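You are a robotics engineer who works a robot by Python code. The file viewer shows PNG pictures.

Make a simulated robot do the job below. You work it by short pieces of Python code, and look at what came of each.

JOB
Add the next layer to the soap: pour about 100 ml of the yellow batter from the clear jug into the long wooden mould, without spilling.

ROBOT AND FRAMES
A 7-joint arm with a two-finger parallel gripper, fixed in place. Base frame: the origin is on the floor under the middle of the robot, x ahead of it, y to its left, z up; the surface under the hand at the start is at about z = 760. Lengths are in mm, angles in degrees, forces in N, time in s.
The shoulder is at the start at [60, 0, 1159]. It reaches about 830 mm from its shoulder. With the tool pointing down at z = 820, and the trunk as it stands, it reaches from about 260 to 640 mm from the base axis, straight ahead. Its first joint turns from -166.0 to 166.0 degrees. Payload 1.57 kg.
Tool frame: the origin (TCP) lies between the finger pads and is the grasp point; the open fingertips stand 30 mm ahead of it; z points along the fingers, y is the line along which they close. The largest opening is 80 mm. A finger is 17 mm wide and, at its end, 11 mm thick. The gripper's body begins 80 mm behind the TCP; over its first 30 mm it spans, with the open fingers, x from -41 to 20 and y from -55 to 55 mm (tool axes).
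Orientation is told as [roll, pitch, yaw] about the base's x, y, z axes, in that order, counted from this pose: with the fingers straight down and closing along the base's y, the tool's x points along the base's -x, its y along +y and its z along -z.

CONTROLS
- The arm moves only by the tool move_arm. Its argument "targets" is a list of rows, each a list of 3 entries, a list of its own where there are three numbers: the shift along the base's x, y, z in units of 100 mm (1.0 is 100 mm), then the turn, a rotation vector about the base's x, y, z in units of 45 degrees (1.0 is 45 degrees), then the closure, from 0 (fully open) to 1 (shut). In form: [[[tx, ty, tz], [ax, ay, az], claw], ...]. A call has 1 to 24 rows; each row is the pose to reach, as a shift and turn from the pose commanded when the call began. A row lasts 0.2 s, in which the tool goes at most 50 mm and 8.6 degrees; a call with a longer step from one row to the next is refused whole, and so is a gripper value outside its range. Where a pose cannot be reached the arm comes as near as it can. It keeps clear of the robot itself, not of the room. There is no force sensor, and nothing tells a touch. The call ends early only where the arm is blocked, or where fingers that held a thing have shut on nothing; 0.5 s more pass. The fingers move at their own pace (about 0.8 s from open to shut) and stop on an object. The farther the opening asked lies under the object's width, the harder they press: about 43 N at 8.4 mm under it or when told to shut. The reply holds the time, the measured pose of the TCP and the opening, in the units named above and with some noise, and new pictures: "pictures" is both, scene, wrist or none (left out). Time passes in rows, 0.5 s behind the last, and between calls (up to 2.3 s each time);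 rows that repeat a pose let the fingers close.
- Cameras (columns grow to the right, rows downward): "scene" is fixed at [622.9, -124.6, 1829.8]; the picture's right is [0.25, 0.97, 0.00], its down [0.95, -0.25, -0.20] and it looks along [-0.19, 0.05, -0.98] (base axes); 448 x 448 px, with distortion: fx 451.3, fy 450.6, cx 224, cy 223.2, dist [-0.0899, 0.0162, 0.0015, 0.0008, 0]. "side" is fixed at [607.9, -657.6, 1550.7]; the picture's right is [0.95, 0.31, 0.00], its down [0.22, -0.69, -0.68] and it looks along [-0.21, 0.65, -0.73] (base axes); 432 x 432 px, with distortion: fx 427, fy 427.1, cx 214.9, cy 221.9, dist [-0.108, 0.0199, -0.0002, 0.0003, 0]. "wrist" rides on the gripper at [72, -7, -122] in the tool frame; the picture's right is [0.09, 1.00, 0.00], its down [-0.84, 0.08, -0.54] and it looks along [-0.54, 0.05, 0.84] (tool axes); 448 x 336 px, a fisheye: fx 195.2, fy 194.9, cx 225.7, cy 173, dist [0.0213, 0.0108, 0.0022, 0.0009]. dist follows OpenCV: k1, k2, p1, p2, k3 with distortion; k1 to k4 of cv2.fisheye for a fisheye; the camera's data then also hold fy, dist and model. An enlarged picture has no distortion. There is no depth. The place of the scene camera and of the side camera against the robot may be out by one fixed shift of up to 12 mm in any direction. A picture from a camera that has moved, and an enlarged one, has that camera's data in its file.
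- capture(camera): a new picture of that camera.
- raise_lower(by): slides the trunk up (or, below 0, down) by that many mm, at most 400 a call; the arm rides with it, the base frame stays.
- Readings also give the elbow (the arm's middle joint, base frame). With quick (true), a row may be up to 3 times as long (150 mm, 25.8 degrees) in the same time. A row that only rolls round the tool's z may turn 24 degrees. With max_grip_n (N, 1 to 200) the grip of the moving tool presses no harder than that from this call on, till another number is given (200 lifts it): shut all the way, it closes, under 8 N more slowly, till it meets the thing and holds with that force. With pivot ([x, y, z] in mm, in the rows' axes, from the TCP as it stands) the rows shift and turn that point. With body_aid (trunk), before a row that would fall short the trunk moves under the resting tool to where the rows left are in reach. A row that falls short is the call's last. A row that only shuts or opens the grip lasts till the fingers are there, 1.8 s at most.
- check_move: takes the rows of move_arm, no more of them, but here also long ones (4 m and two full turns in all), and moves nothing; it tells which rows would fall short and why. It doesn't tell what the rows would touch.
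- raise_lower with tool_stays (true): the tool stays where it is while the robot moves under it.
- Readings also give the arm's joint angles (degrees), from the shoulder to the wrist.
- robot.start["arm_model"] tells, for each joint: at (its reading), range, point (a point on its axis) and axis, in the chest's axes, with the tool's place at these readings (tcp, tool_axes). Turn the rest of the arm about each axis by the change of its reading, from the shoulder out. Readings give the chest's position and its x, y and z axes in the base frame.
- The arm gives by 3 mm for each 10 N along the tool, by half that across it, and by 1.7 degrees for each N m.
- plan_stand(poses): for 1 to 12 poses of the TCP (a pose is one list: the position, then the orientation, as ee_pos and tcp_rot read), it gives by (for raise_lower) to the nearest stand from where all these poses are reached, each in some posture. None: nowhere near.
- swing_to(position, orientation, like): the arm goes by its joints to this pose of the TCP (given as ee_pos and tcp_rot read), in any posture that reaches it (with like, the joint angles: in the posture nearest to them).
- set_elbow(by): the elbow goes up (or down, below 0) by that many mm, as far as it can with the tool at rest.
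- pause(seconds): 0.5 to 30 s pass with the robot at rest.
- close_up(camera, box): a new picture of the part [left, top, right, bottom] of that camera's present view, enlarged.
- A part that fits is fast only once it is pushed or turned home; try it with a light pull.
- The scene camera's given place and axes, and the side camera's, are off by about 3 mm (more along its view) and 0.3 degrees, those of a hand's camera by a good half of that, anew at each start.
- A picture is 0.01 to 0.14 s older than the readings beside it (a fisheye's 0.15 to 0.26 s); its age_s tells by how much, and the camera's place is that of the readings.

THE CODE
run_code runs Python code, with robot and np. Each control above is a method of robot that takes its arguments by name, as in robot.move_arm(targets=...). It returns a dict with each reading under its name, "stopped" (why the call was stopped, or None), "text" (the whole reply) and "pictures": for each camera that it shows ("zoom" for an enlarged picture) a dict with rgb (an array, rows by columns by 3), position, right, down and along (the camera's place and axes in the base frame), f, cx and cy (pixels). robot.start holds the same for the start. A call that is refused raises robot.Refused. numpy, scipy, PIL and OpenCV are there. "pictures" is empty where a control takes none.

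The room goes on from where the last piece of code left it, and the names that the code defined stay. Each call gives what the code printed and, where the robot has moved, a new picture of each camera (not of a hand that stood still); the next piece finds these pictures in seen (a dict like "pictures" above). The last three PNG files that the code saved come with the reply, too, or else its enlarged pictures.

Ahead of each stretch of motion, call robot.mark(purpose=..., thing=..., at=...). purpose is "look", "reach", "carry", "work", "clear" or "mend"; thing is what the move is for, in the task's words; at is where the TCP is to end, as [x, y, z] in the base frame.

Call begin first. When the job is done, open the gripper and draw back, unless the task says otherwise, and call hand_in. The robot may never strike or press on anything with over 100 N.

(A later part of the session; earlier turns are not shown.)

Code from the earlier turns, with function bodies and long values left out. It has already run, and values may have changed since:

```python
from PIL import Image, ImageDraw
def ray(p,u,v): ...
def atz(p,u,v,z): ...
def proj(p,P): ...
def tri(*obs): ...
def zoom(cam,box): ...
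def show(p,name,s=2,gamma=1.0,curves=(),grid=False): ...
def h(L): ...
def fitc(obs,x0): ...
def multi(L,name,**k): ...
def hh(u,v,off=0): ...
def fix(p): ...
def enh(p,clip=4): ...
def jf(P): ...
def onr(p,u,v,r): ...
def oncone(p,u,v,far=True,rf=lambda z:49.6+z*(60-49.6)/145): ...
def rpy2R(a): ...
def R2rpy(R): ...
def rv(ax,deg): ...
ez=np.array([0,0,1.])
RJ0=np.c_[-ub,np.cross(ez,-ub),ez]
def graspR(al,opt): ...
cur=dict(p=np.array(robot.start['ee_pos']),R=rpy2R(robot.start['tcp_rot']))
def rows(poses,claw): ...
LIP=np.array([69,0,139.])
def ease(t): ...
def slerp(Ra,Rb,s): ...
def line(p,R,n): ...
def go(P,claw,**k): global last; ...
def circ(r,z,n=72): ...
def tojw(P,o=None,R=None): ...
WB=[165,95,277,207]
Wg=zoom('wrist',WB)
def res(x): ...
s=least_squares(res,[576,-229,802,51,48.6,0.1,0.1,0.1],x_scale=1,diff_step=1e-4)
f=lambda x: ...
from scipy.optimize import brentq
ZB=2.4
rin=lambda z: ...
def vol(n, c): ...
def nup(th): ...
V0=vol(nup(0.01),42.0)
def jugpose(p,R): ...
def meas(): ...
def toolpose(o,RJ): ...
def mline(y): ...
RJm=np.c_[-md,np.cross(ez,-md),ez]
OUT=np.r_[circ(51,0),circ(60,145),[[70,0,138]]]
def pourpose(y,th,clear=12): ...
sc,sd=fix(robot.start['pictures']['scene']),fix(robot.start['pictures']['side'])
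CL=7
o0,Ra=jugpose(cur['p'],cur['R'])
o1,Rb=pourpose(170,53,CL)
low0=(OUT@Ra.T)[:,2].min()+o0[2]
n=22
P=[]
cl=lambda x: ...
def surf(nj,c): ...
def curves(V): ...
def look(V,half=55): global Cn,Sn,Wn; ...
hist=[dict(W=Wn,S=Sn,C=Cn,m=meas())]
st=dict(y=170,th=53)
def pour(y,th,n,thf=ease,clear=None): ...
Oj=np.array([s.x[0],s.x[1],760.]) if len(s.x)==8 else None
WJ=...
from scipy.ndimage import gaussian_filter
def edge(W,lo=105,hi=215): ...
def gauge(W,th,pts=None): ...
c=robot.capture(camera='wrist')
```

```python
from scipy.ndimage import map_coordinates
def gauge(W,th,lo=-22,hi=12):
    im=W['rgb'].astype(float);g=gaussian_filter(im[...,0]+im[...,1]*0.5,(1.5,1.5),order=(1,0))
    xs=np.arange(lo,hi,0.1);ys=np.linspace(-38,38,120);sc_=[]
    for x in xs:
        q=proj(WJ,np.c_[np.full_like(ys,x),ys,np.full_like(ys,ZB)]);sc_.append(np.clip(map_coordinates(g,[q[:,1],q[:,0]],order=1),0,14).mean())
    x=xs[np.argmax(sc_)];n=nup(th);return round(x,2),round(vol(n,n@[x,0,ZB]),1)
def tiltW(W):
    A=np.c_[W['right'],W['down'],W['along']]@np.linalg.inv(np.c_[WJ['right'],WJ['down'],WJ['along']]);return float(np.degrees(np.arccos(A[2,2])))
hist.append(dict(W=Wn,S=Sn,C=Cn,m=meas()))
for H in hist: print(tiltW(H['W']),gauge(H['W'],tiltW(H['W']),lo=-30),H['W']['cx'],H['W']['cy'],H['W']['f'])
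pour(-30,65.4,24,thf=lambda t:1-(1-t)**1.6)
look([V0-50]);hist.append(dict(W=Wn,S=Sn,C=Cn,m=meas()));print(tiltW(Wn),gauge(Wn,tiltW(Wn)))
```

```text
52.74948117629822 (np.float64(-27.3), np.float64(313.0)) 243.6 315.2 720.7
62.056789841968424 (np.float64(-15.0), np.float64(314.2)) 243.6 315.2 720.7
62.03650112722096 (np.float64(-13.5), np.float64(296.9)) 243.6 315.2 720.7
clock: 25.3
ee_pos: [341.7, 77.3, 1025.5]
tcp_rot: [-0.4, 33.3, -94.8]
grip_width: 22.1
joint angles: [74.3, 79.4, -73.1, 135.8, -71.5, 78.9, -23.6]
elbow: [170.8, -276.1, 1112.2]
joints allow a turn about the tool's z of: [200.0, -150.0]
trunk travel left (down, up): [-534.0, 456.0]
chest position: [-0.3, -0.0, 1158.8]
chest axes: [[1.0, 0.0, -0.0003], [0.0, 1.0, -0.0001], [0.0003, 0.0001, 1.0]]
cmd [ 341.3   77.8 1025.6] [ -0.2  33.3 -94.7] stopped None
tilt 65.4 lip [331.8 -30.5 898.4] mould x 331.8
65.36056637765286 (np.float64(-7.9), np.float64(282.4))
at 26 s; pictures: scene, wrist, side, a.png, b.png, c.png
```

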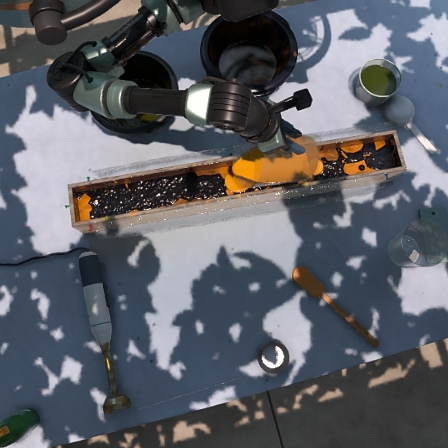

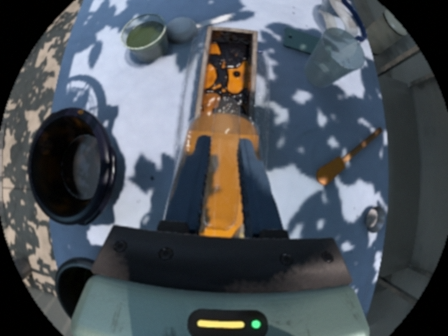

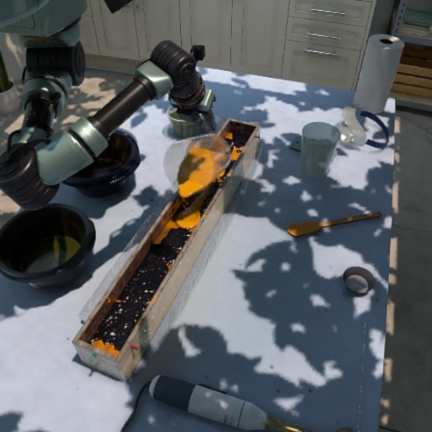

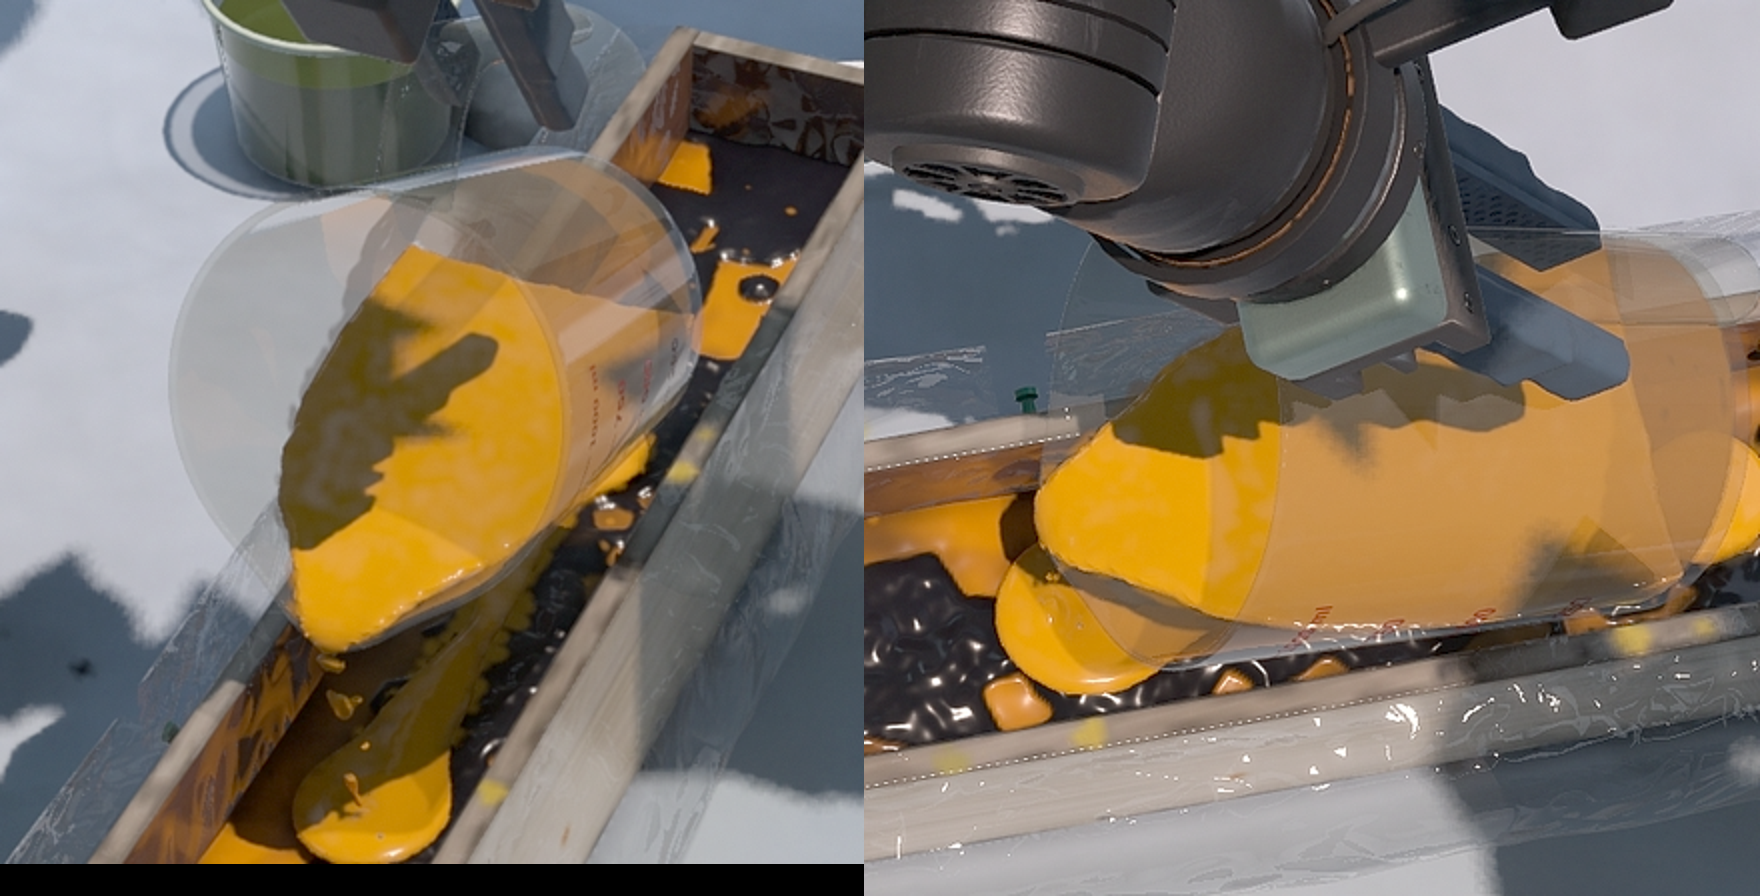

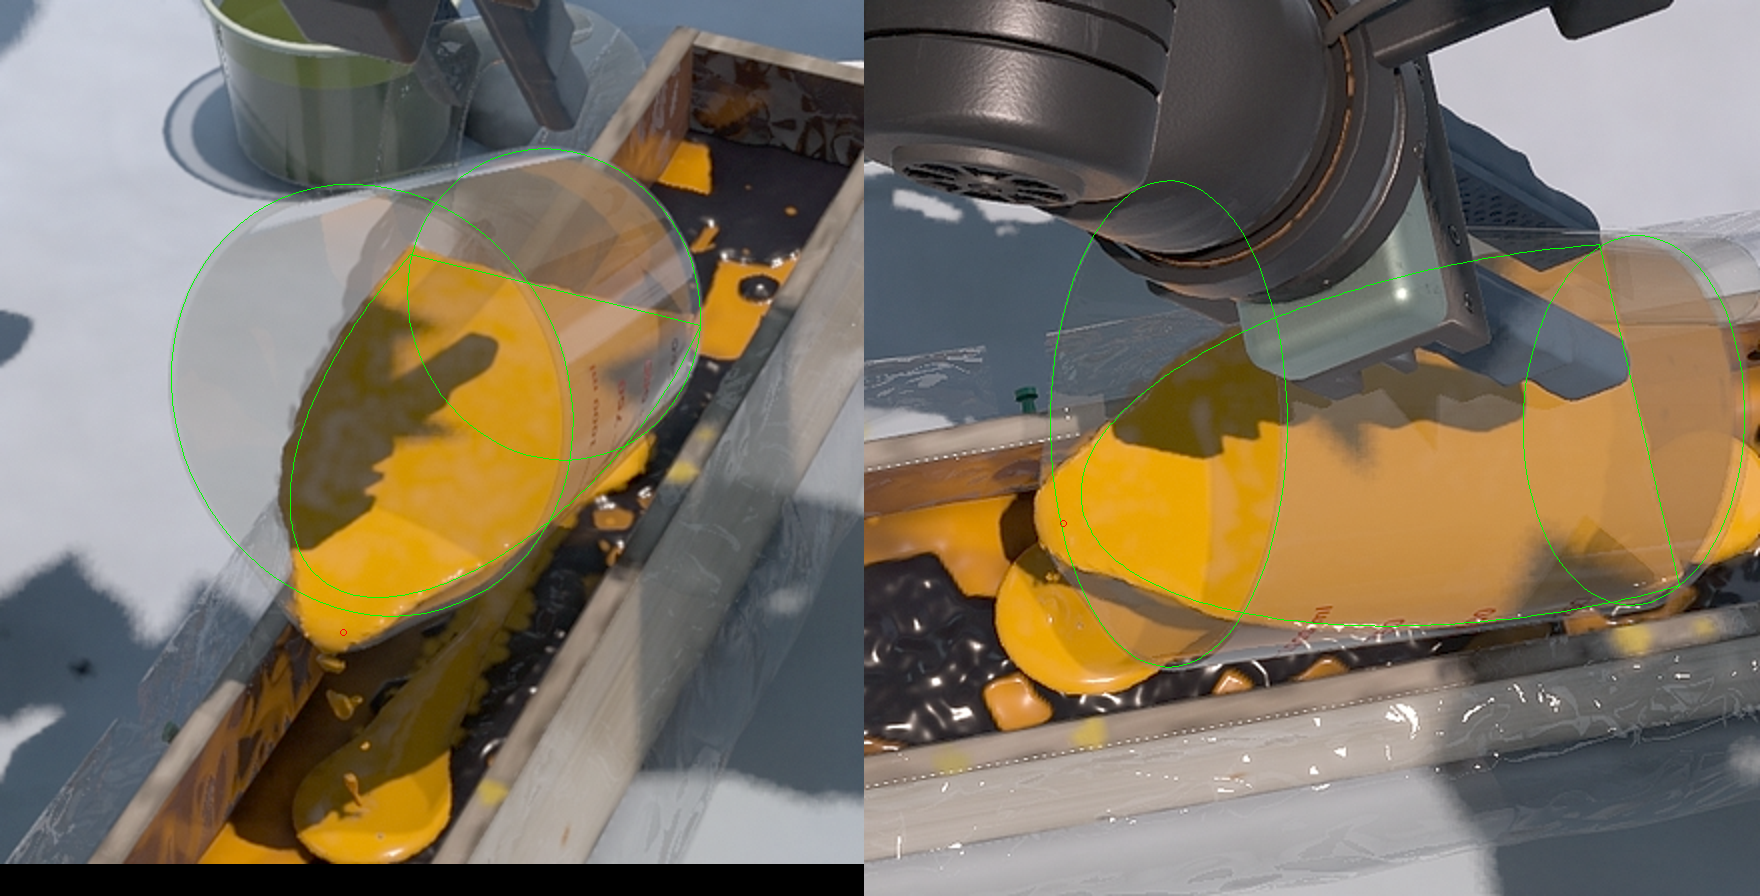

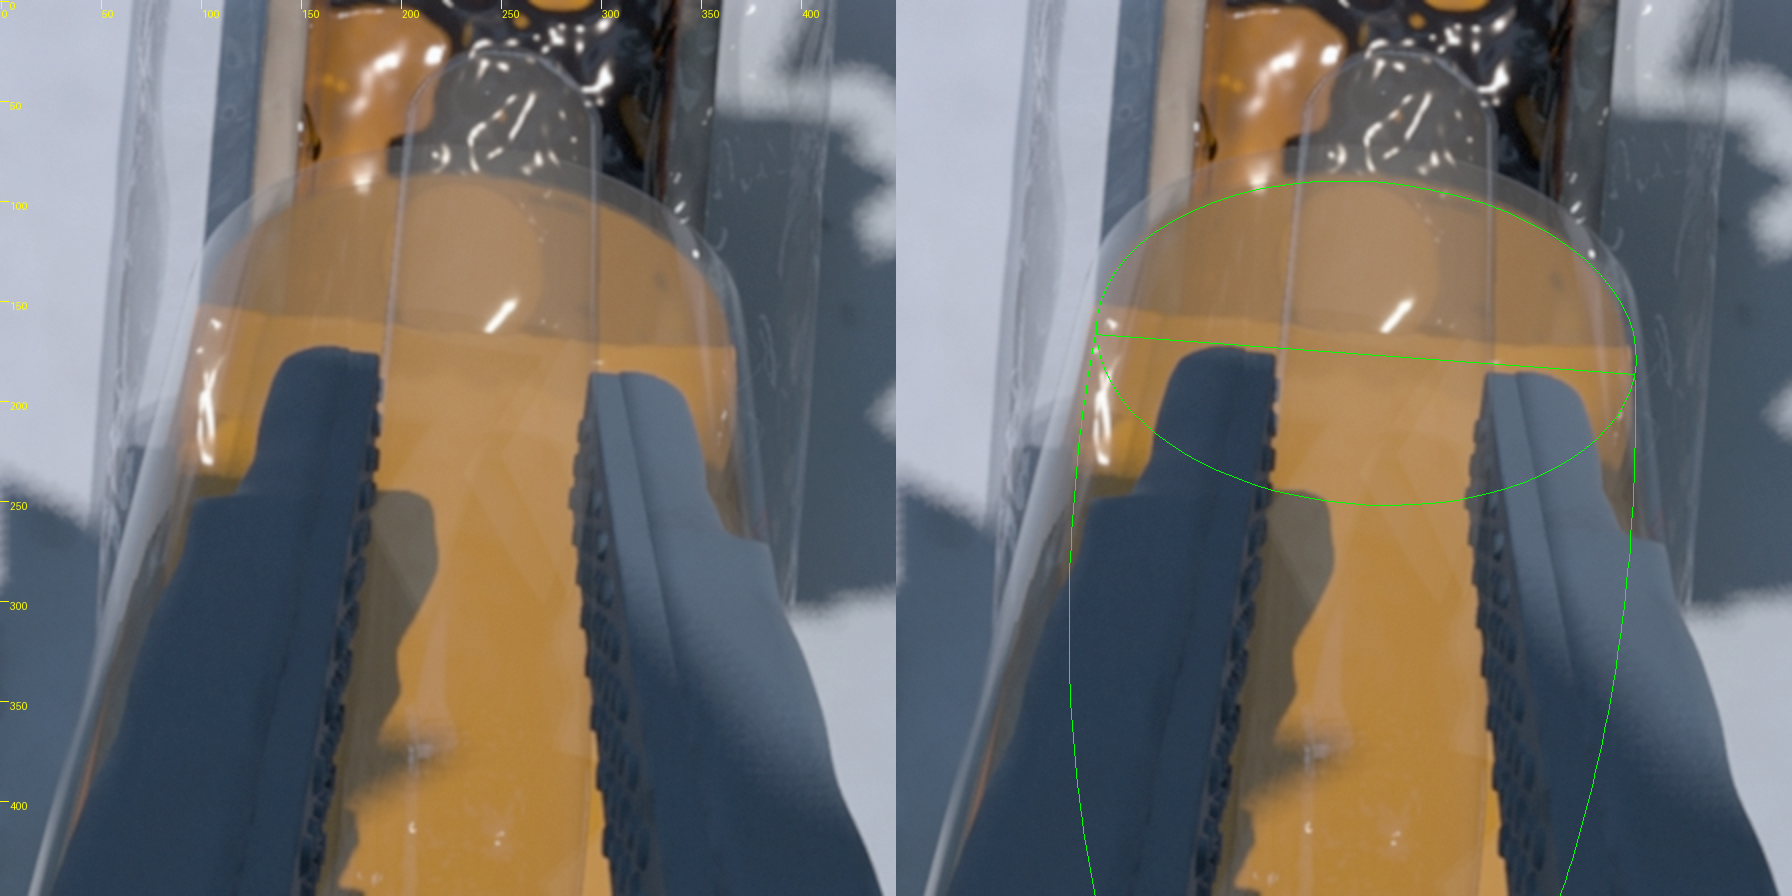

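```python
Wn=zoom('wrist',WB);print(tiltW(Wn),gauge(Wn,tiltW(Wn)))
T1=zoom('scene',[0,0,160,130])
show(T1,'a.png',gamma=.6);show(seen['side'],'b.png',gamma=.6);show(robot.start['pictures']['scene'],'c.png',gamma=.6)
```

```text
65.35520329204843 (np.float64(-7.3), np.float64(275.3))
at 29 s; pictures: a.png, b.png, c.png
```

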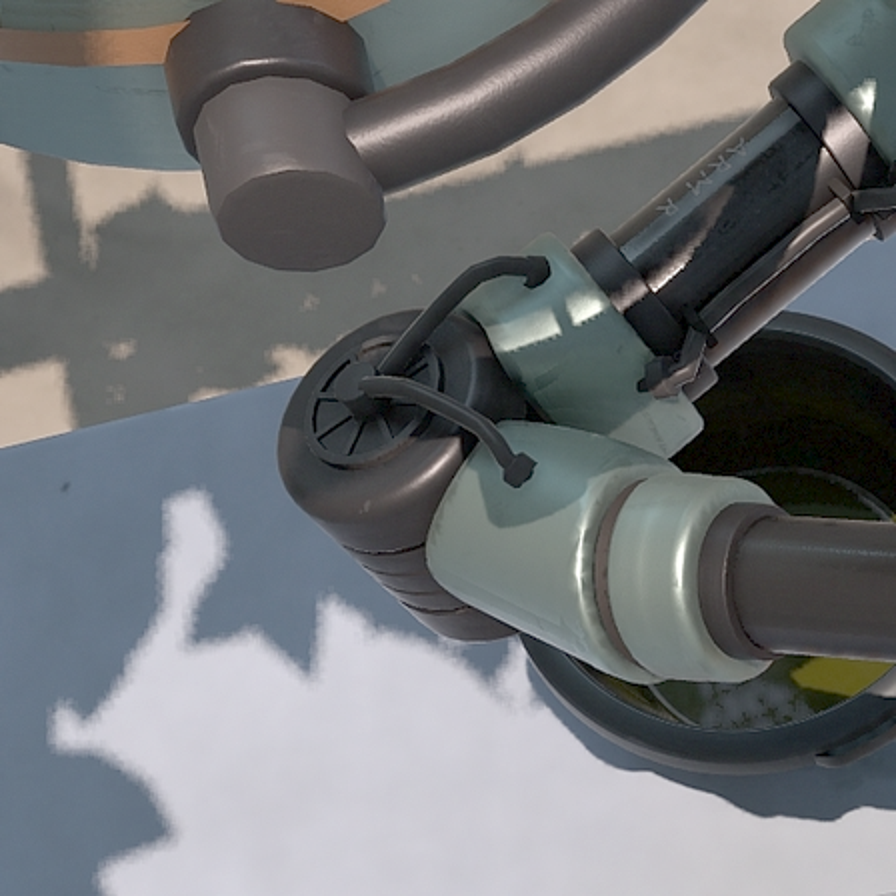

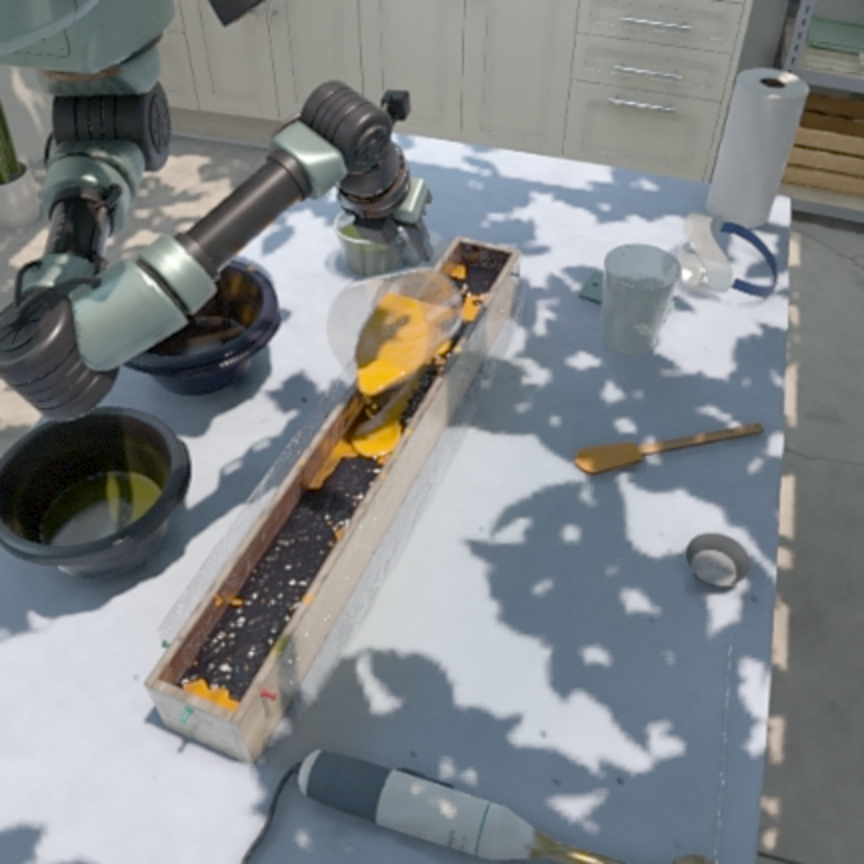

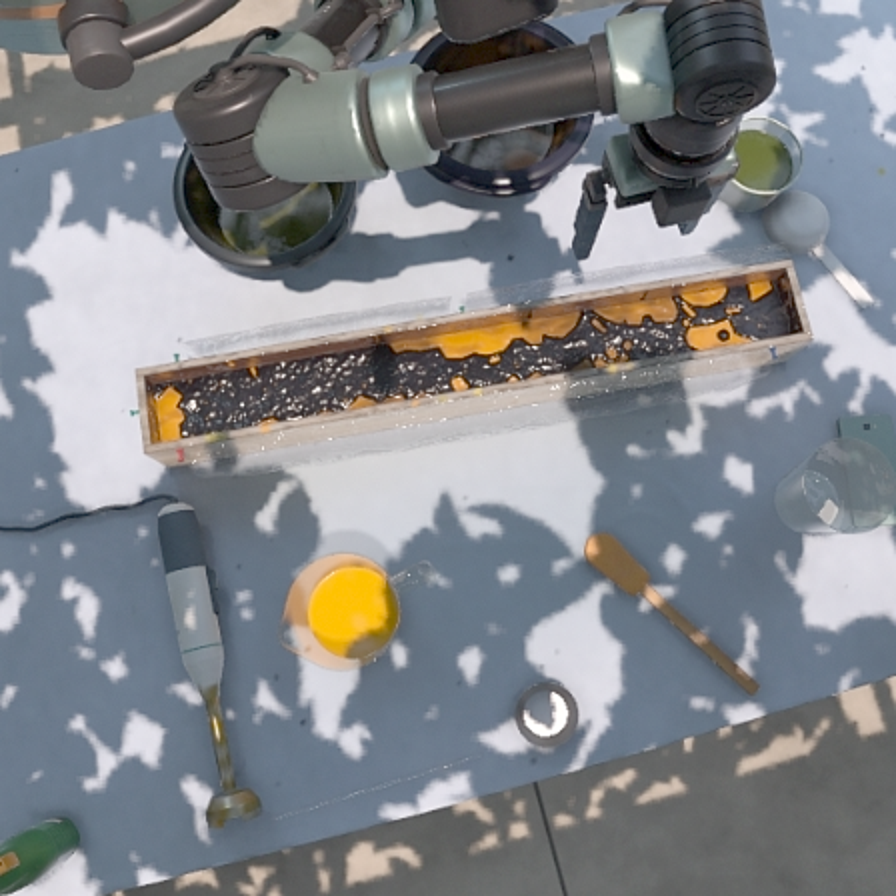

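```python
pour(-270,68.8,24,thf=lambda t:1-(1-t)**2.2)
look([V0-80]);hist.append(dict(W=Wn,S=Sn,C=Cn,m=meas()));print(tiltW(Wn),gauge(Wn,tiltW(Wn)))
```

```text
clock: 34.7
ee_pos: [320.5, -171.9, 1022.6]
tcp_rot: [-0.5, 36.4, -94.8]
grip_width: 22.1
joint angles: [102.3, 78.5, -73.5, 109.2, -59.2, 100.6, -71.4]
elbow: [25.3, -294.9, 1110.3]
joints allow a turn about the tool's z of: [170.0, -100.0]
trunk travel left (down, up): [-534.0, 456.0]
chest position: [-0.4, 0.2, 1160.4]
chest axes: [[1.0, 0.0, -0.0002], [0.0, 1.0, 0.0001], [0.0002, -0.0001, 1.0]]
cmd [ 321.1 -169.9 1023.8] [ -0.2  36.7 -94.7] stopped None
tilt 68.5 lip [ 311.1 -272.7  889.9] mould x 312.0
68.4737156635208 (np.float64(0.2), np.float64(234.2))
at 36 s; pictures: scene, wrist, side, a.png, b.png, c.png
```

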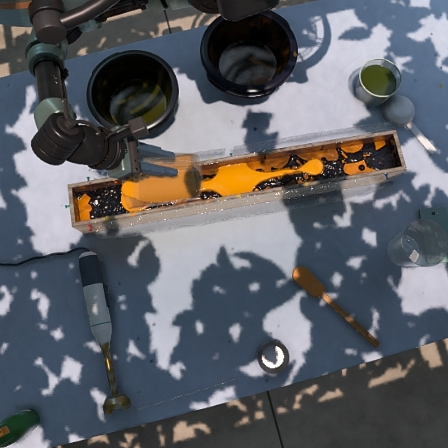

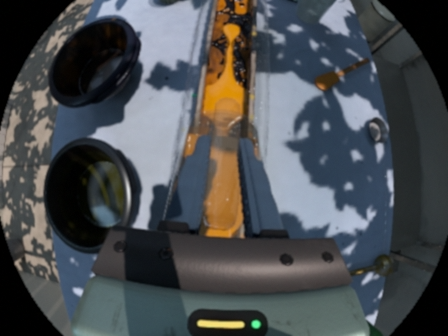

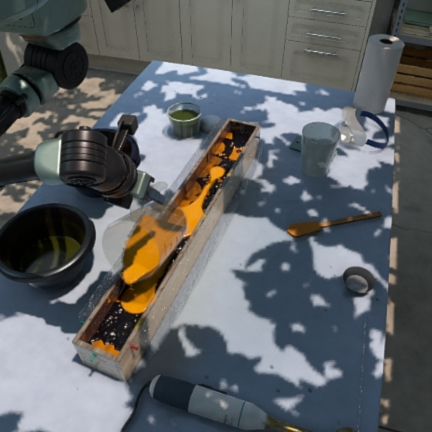

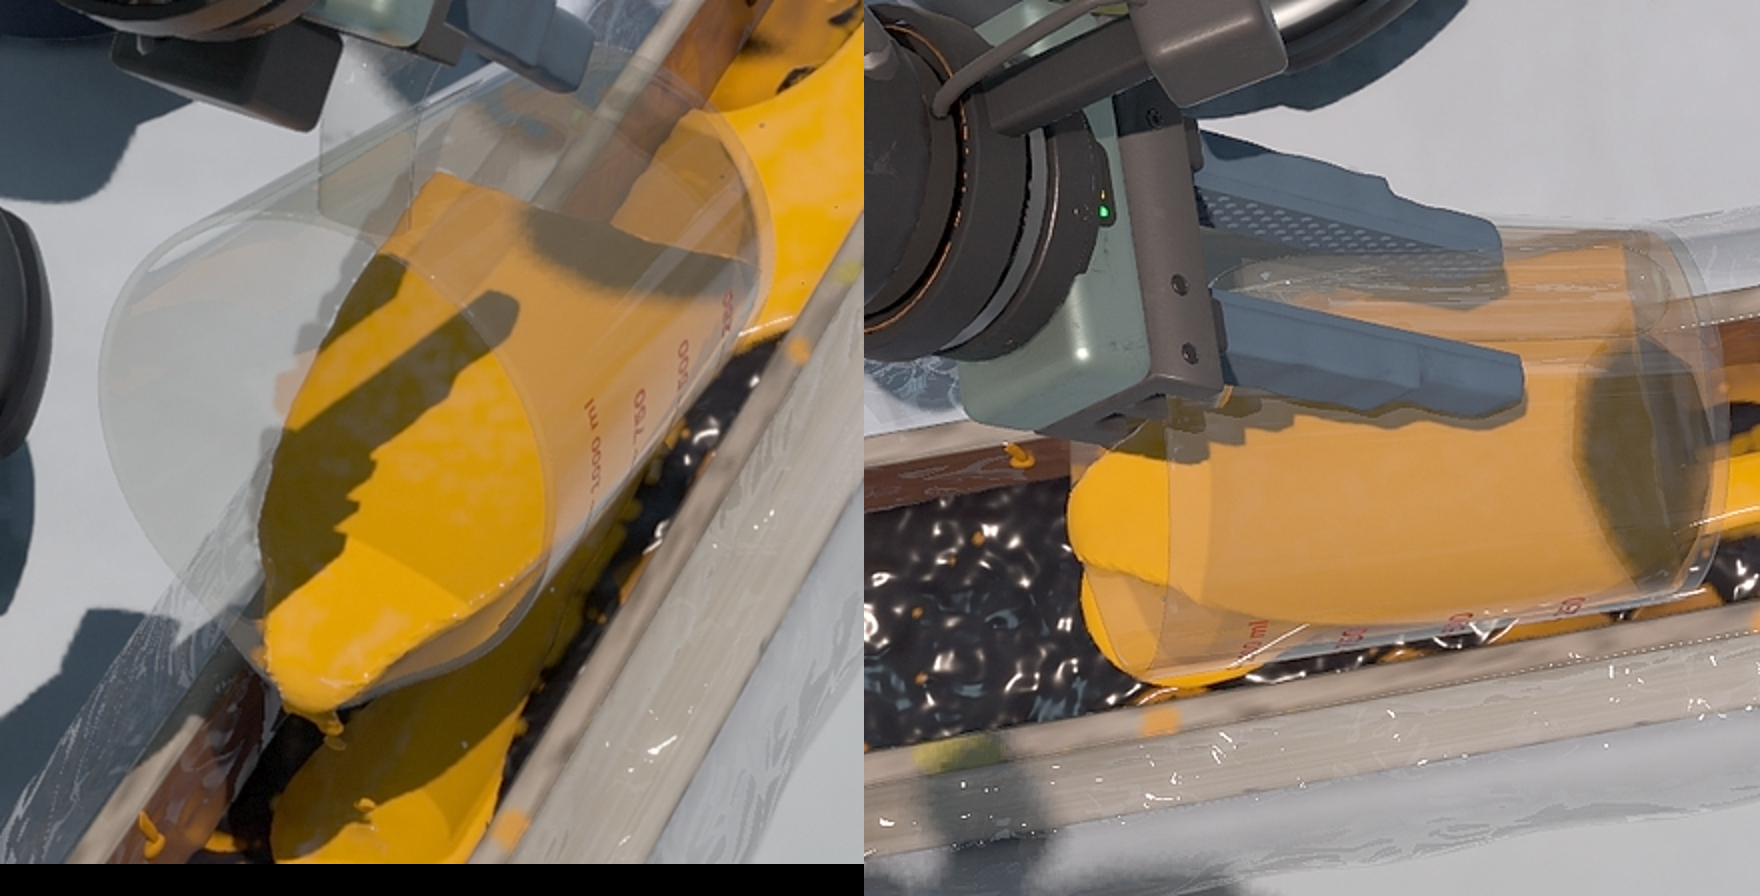

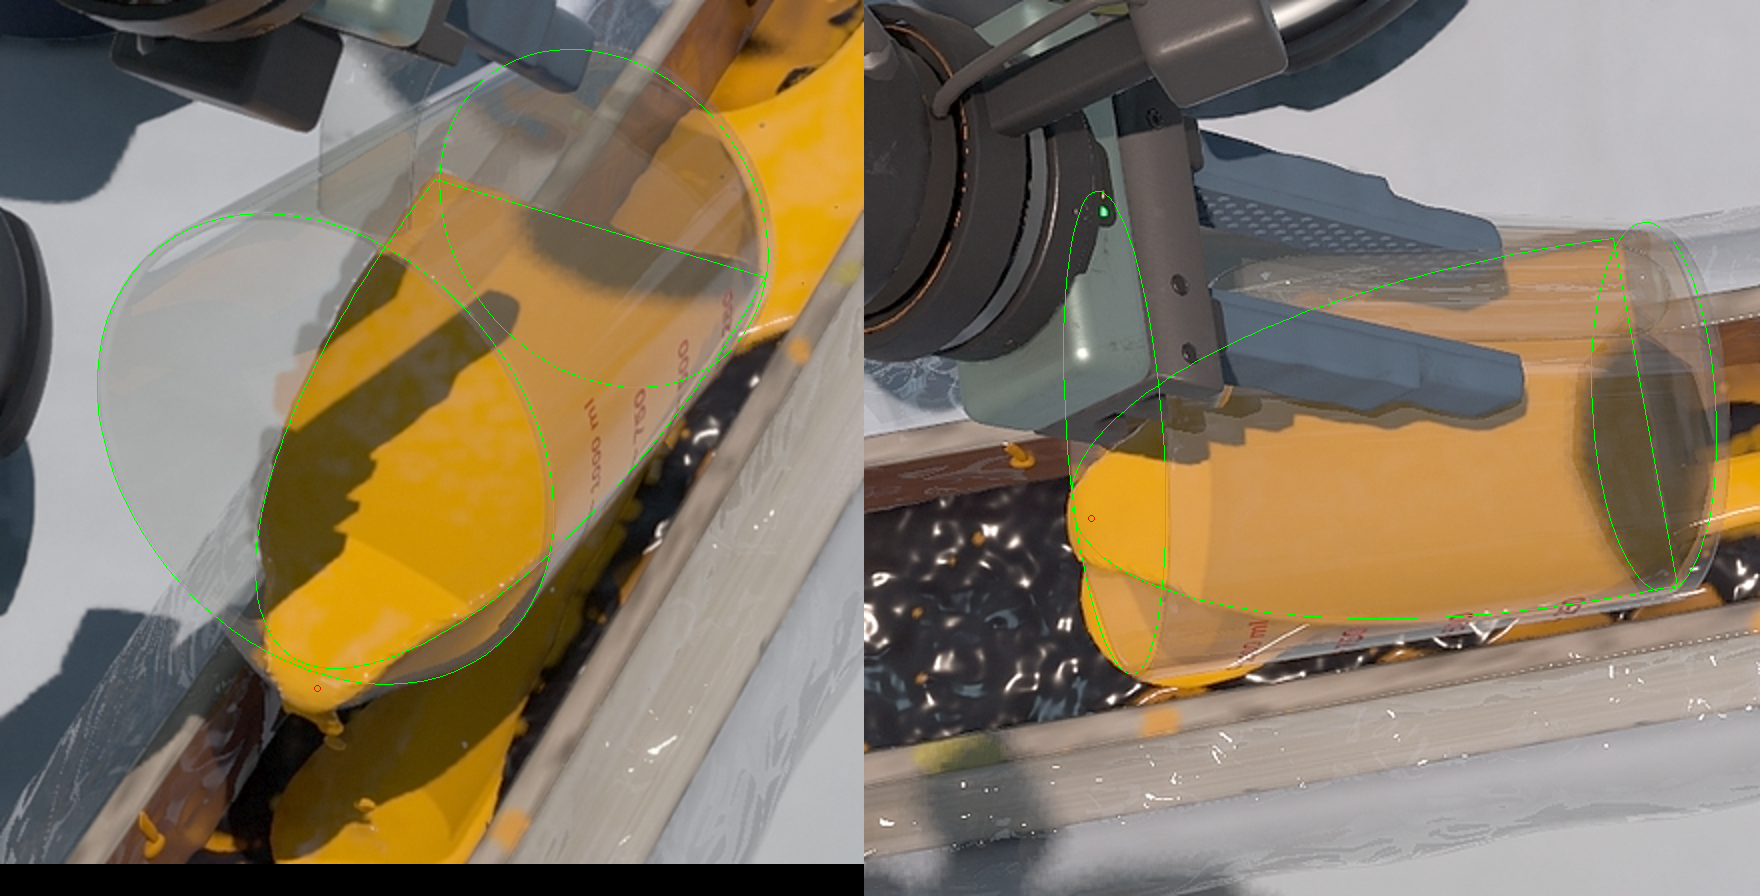

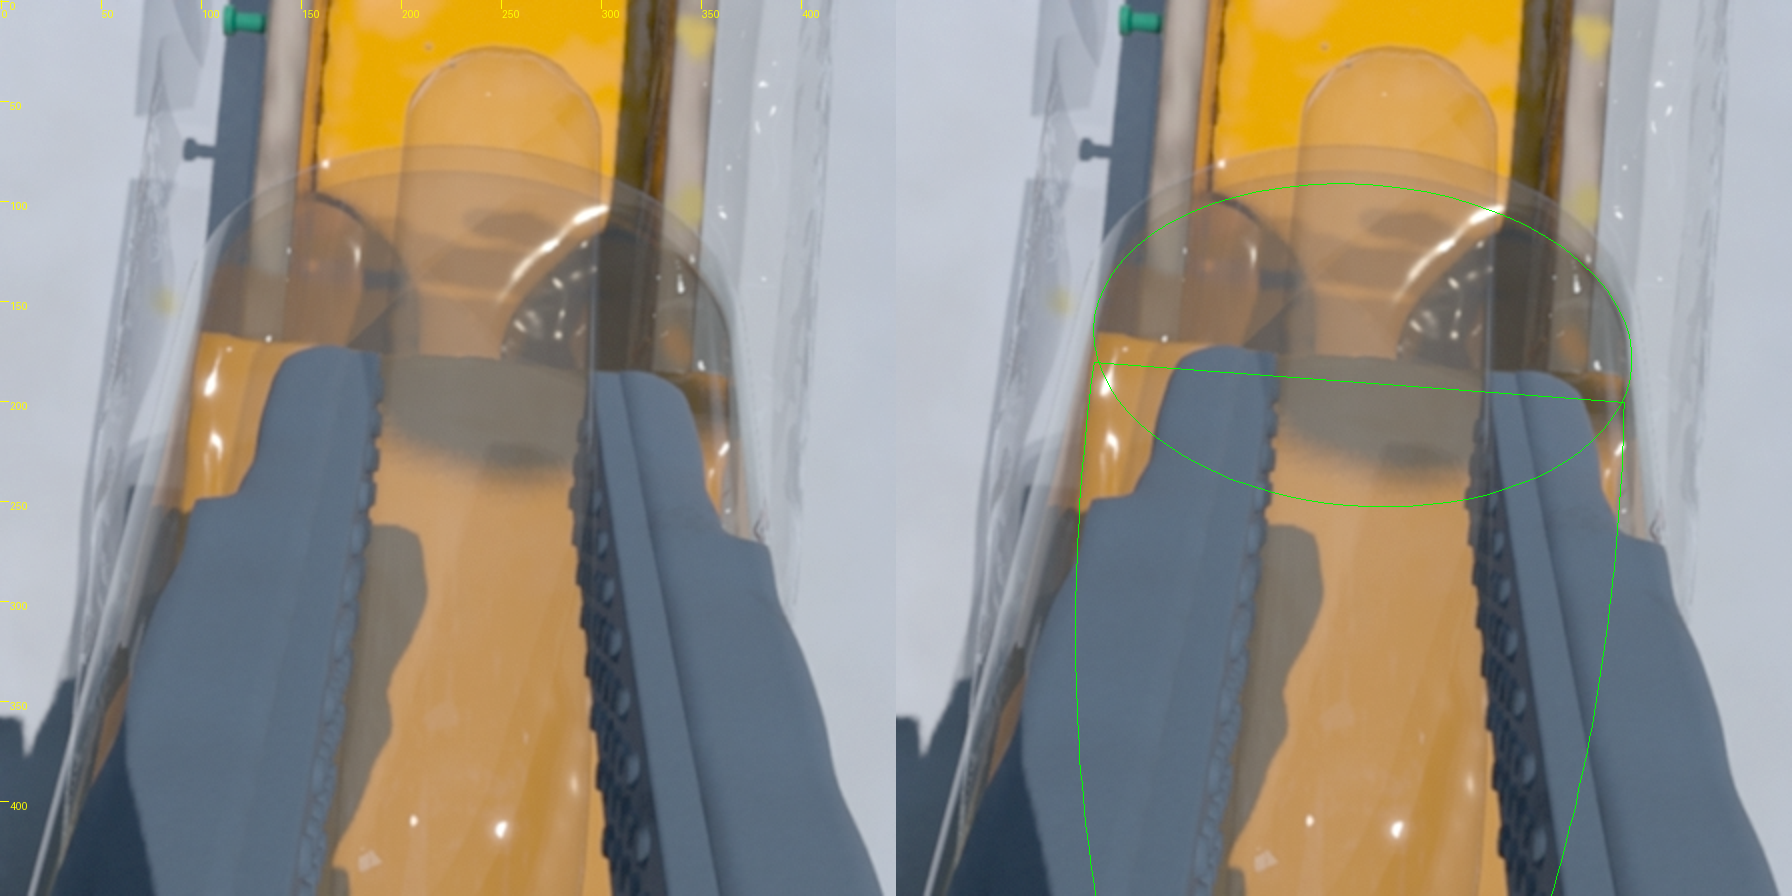

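```python
def rd():
    W=zoom('wrist',WB);g=gauge(W,tiltW(W),lo=-1,hi=9);print('gauge',round(tiltW(W),2),g);logW.append(W);return g[1]
logW=[]
g=rd()
if g>213:
    pour(-335,69.6,int(np.clip((g-208)/4/0.2-3,8,16)),thf=lambda t:1-(1-t)**2.2)
    for k in range(3):
        g=rd()
        if g<=208.5: break
        robot.pause(seconds=float(np.clip((g-207)/3.2-0.5,0.5,1.5)))
pour(st['y']+15,53,8)
look([V0-100]);hist.append(dict(W=Wn,S=Sn,C=Cn,m=meas()));print(tiltW(Wn),gauge(Wn,tiltW(Wn)))
multi(logW[-2:],'b.png',s=2,gamma=.7)
```

```text
gauge 68.47 (np.float64(0.5), np.float64(230.7))
clock: 42.2
ee_pos: [315.0, -237.5, 1022.3]
tcp_rot: [-0.3, 37.5, -94.6]
grip_width: 22.1
joint angles: [103.5, 86.0, -78.7, 95.1, -54.7, 102.0, -86.3]
elbow: [19.6, -296.9, 1144.0]
joints allow a turn about the tool's z of: [160.0, -90.0]
trunk travel left (down, up): [-534.0, 456.0]
chest position: [0.6, 0.3, 1157.2]
chest axes: [[1.0, 0.0, -0.0002], [0.0, 1.0, 0.0002], [0.0002, -0.0002, 1.0]]
cmd [ 315.6 -236.8 1023.2] [ -0.2  37.5 -94.7] stopped None
gauge 69.55 (np.float64(4.1), np.float64(205.0))
clock: 44.4
ee_pos: [319.4, -188.1, 1027.2]
tcp_rot: [-0.4, 21.3, -94.7]
grip_width: 22.1
joint angles: [103.4, 92.9, -77.5, 113.7, -61.8, 94.2, -71.4]
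elbow: [20.0, -297.1, 1180.6]
joints allow a turn about the tool's z of: [110.0, -110.0]
trunk travel left (down, up): [-534.0, 456.0]
chest position: [0.6, 0.3, 1157.2]
chest axes: [[1.0, 0.0, -0.0002], [0.0, 1.0, 0.0002], [0.0002, -0.0002, 1.0]]
cmd [ 319.6 -187.5 1027.2] [ -0.2  20.9 -94.7] stopped None
tilt 53.4 lip [ 307.7 -319.9  925.4] mould x 308.1
53.1017806083976 (np.float64(-13.5), np.float64(200.4))
at 45 s; pictures: scene, wrist, side, a.png, c.png, b.png
```

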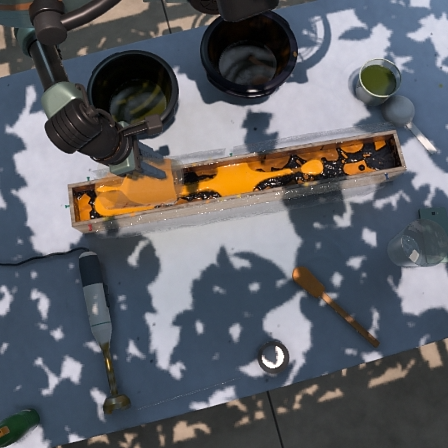

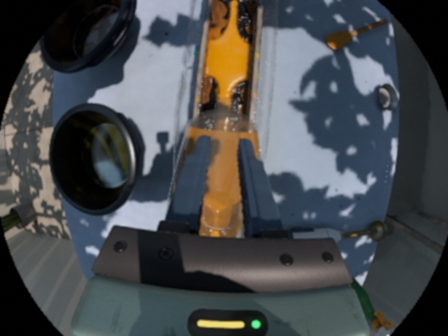

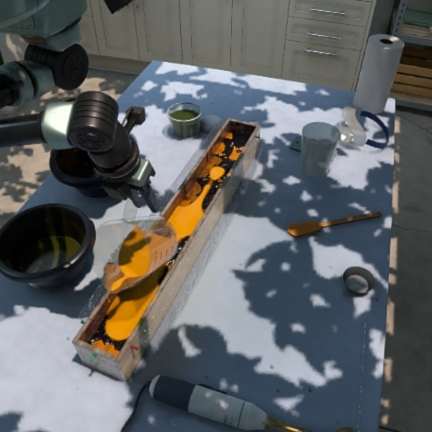

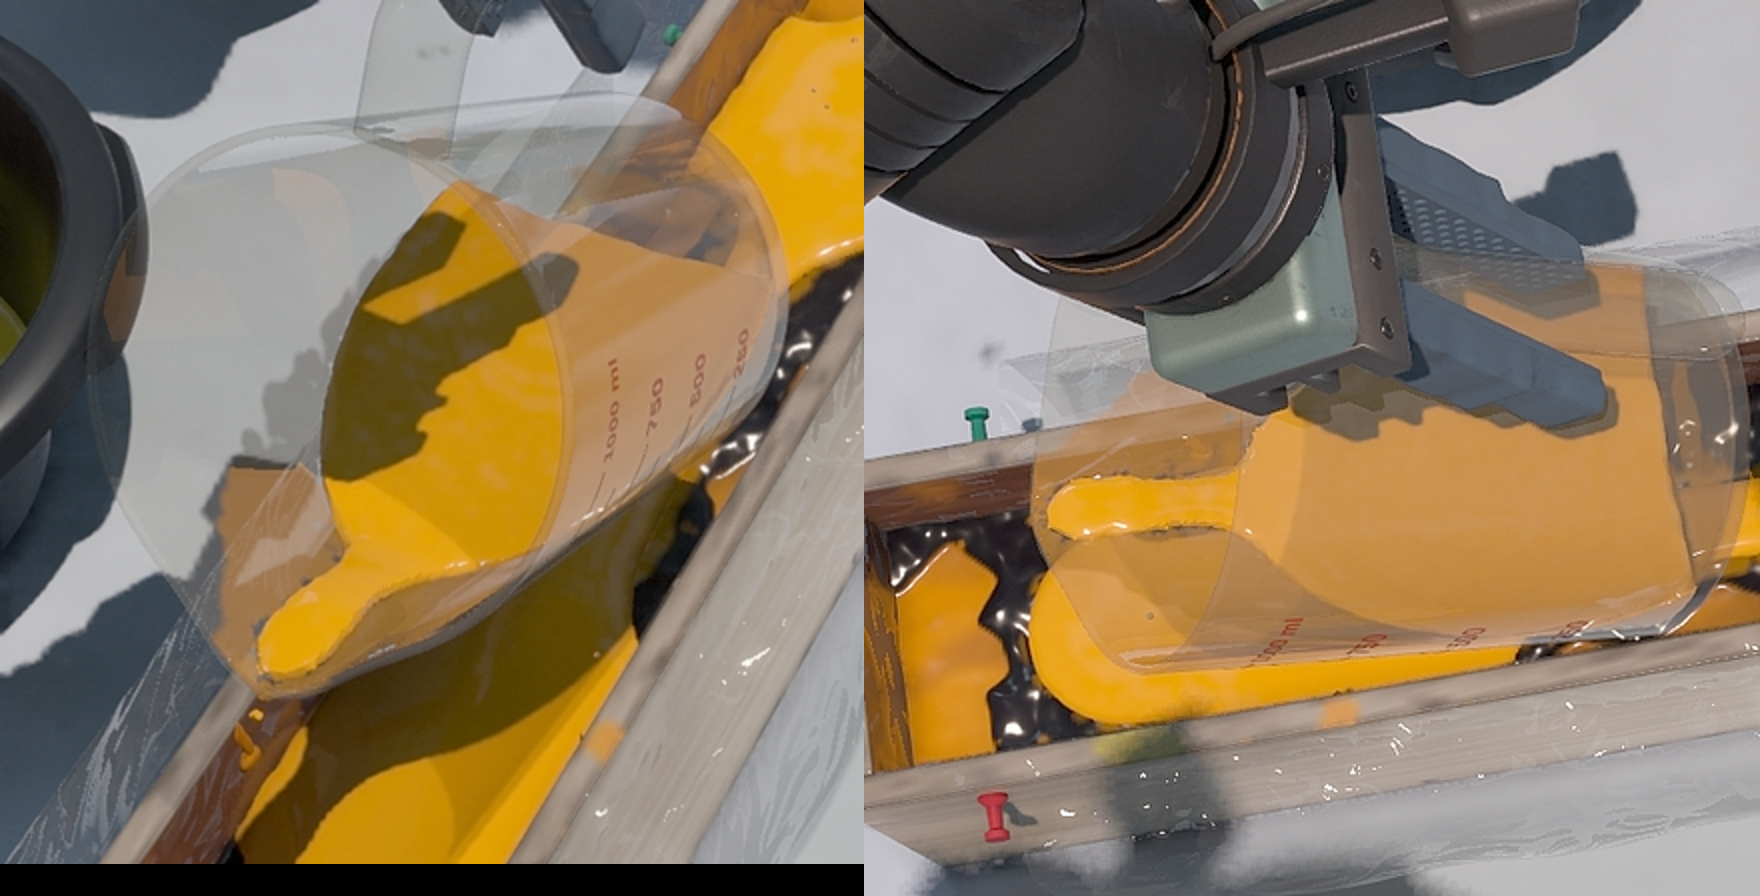

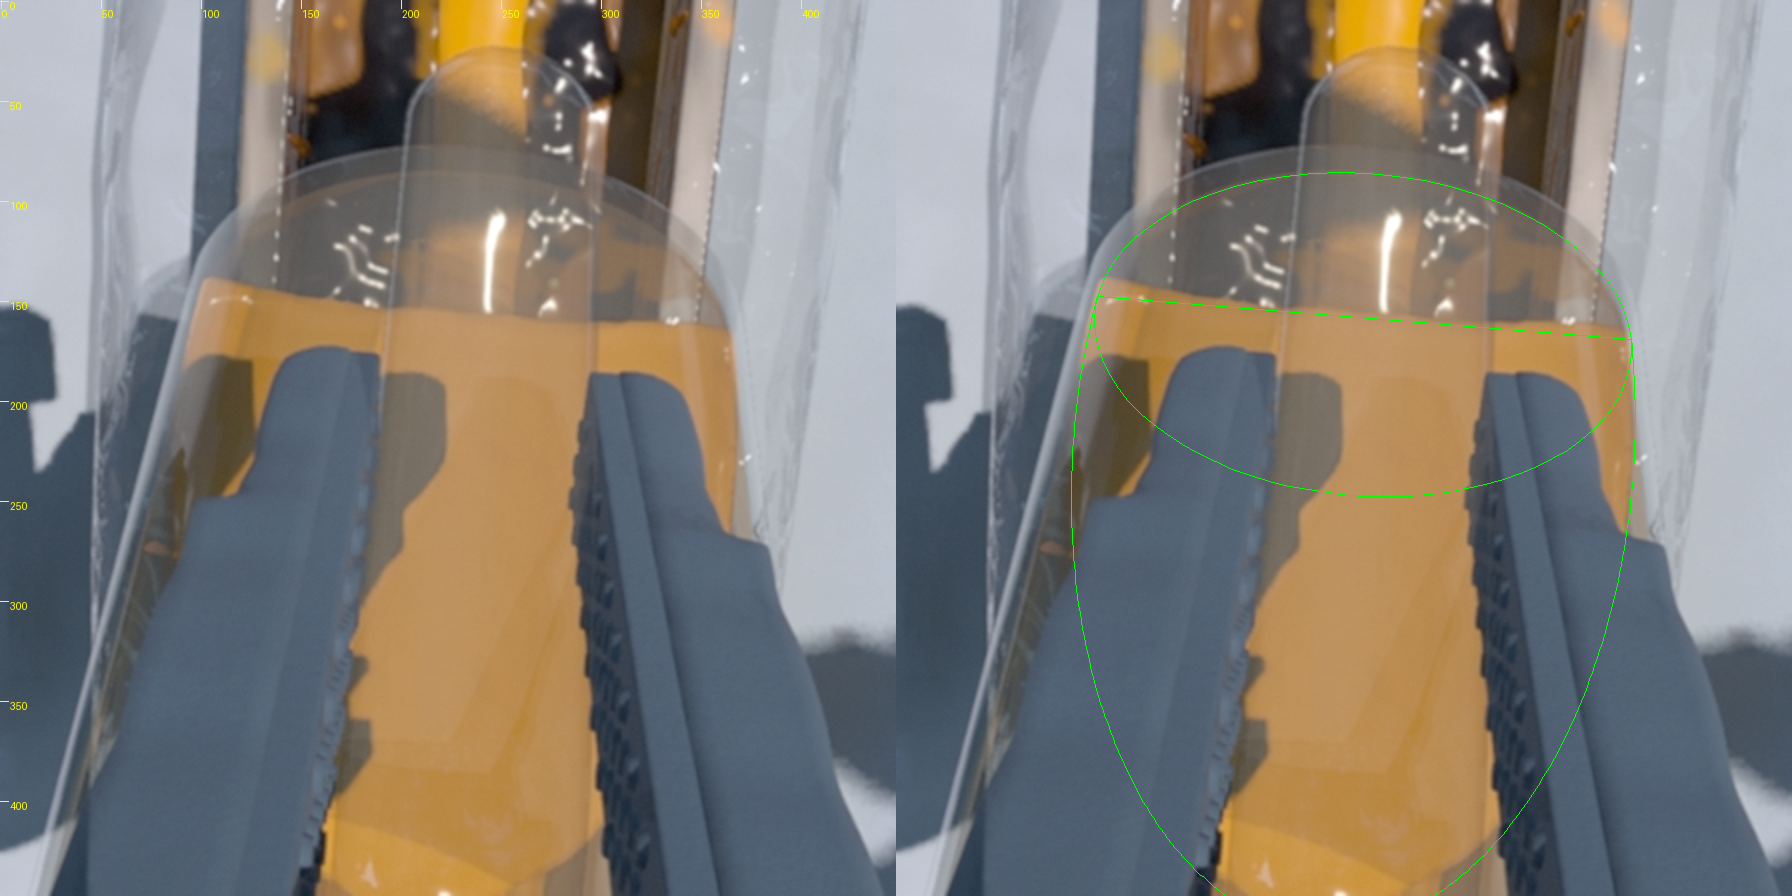

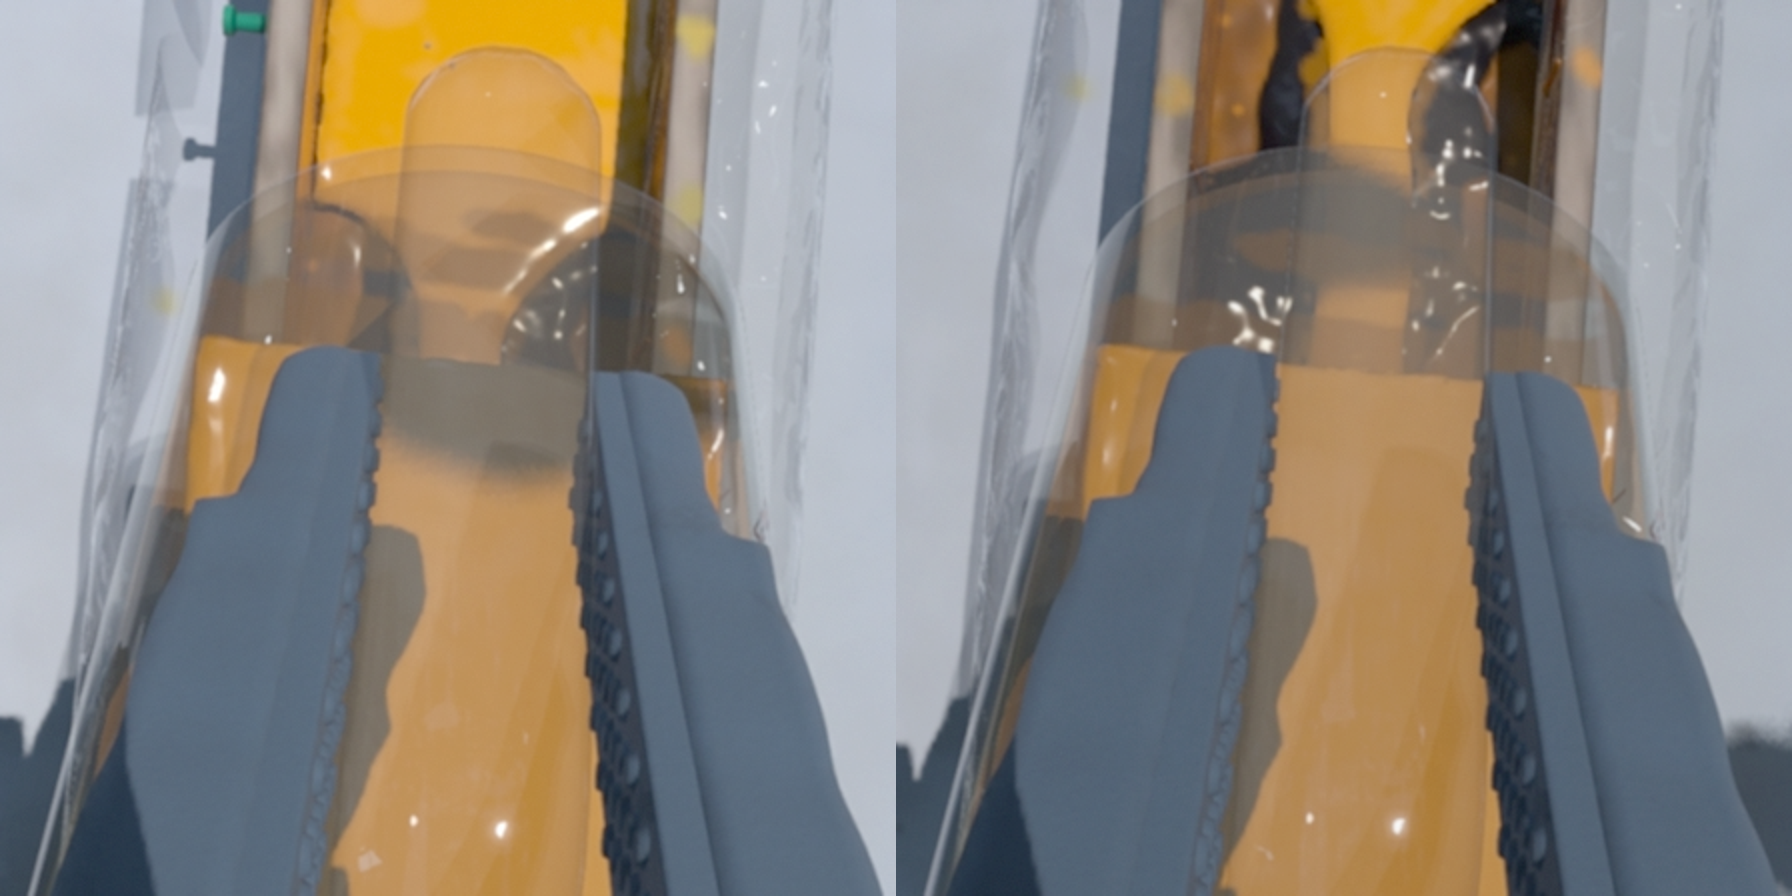

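```python
look([V0-100]);print(tiltW(Wn),gauge(Wn,tiltW(Wn)))
```

```text
tilt 53.4 lip [ 307.7 -319.9  925.4] mould x 308.1
53.095309869678566 (np.float64(-13.6), np.float64(201.1))
at 47 s; pictures: a.png, b.png, c.png
```

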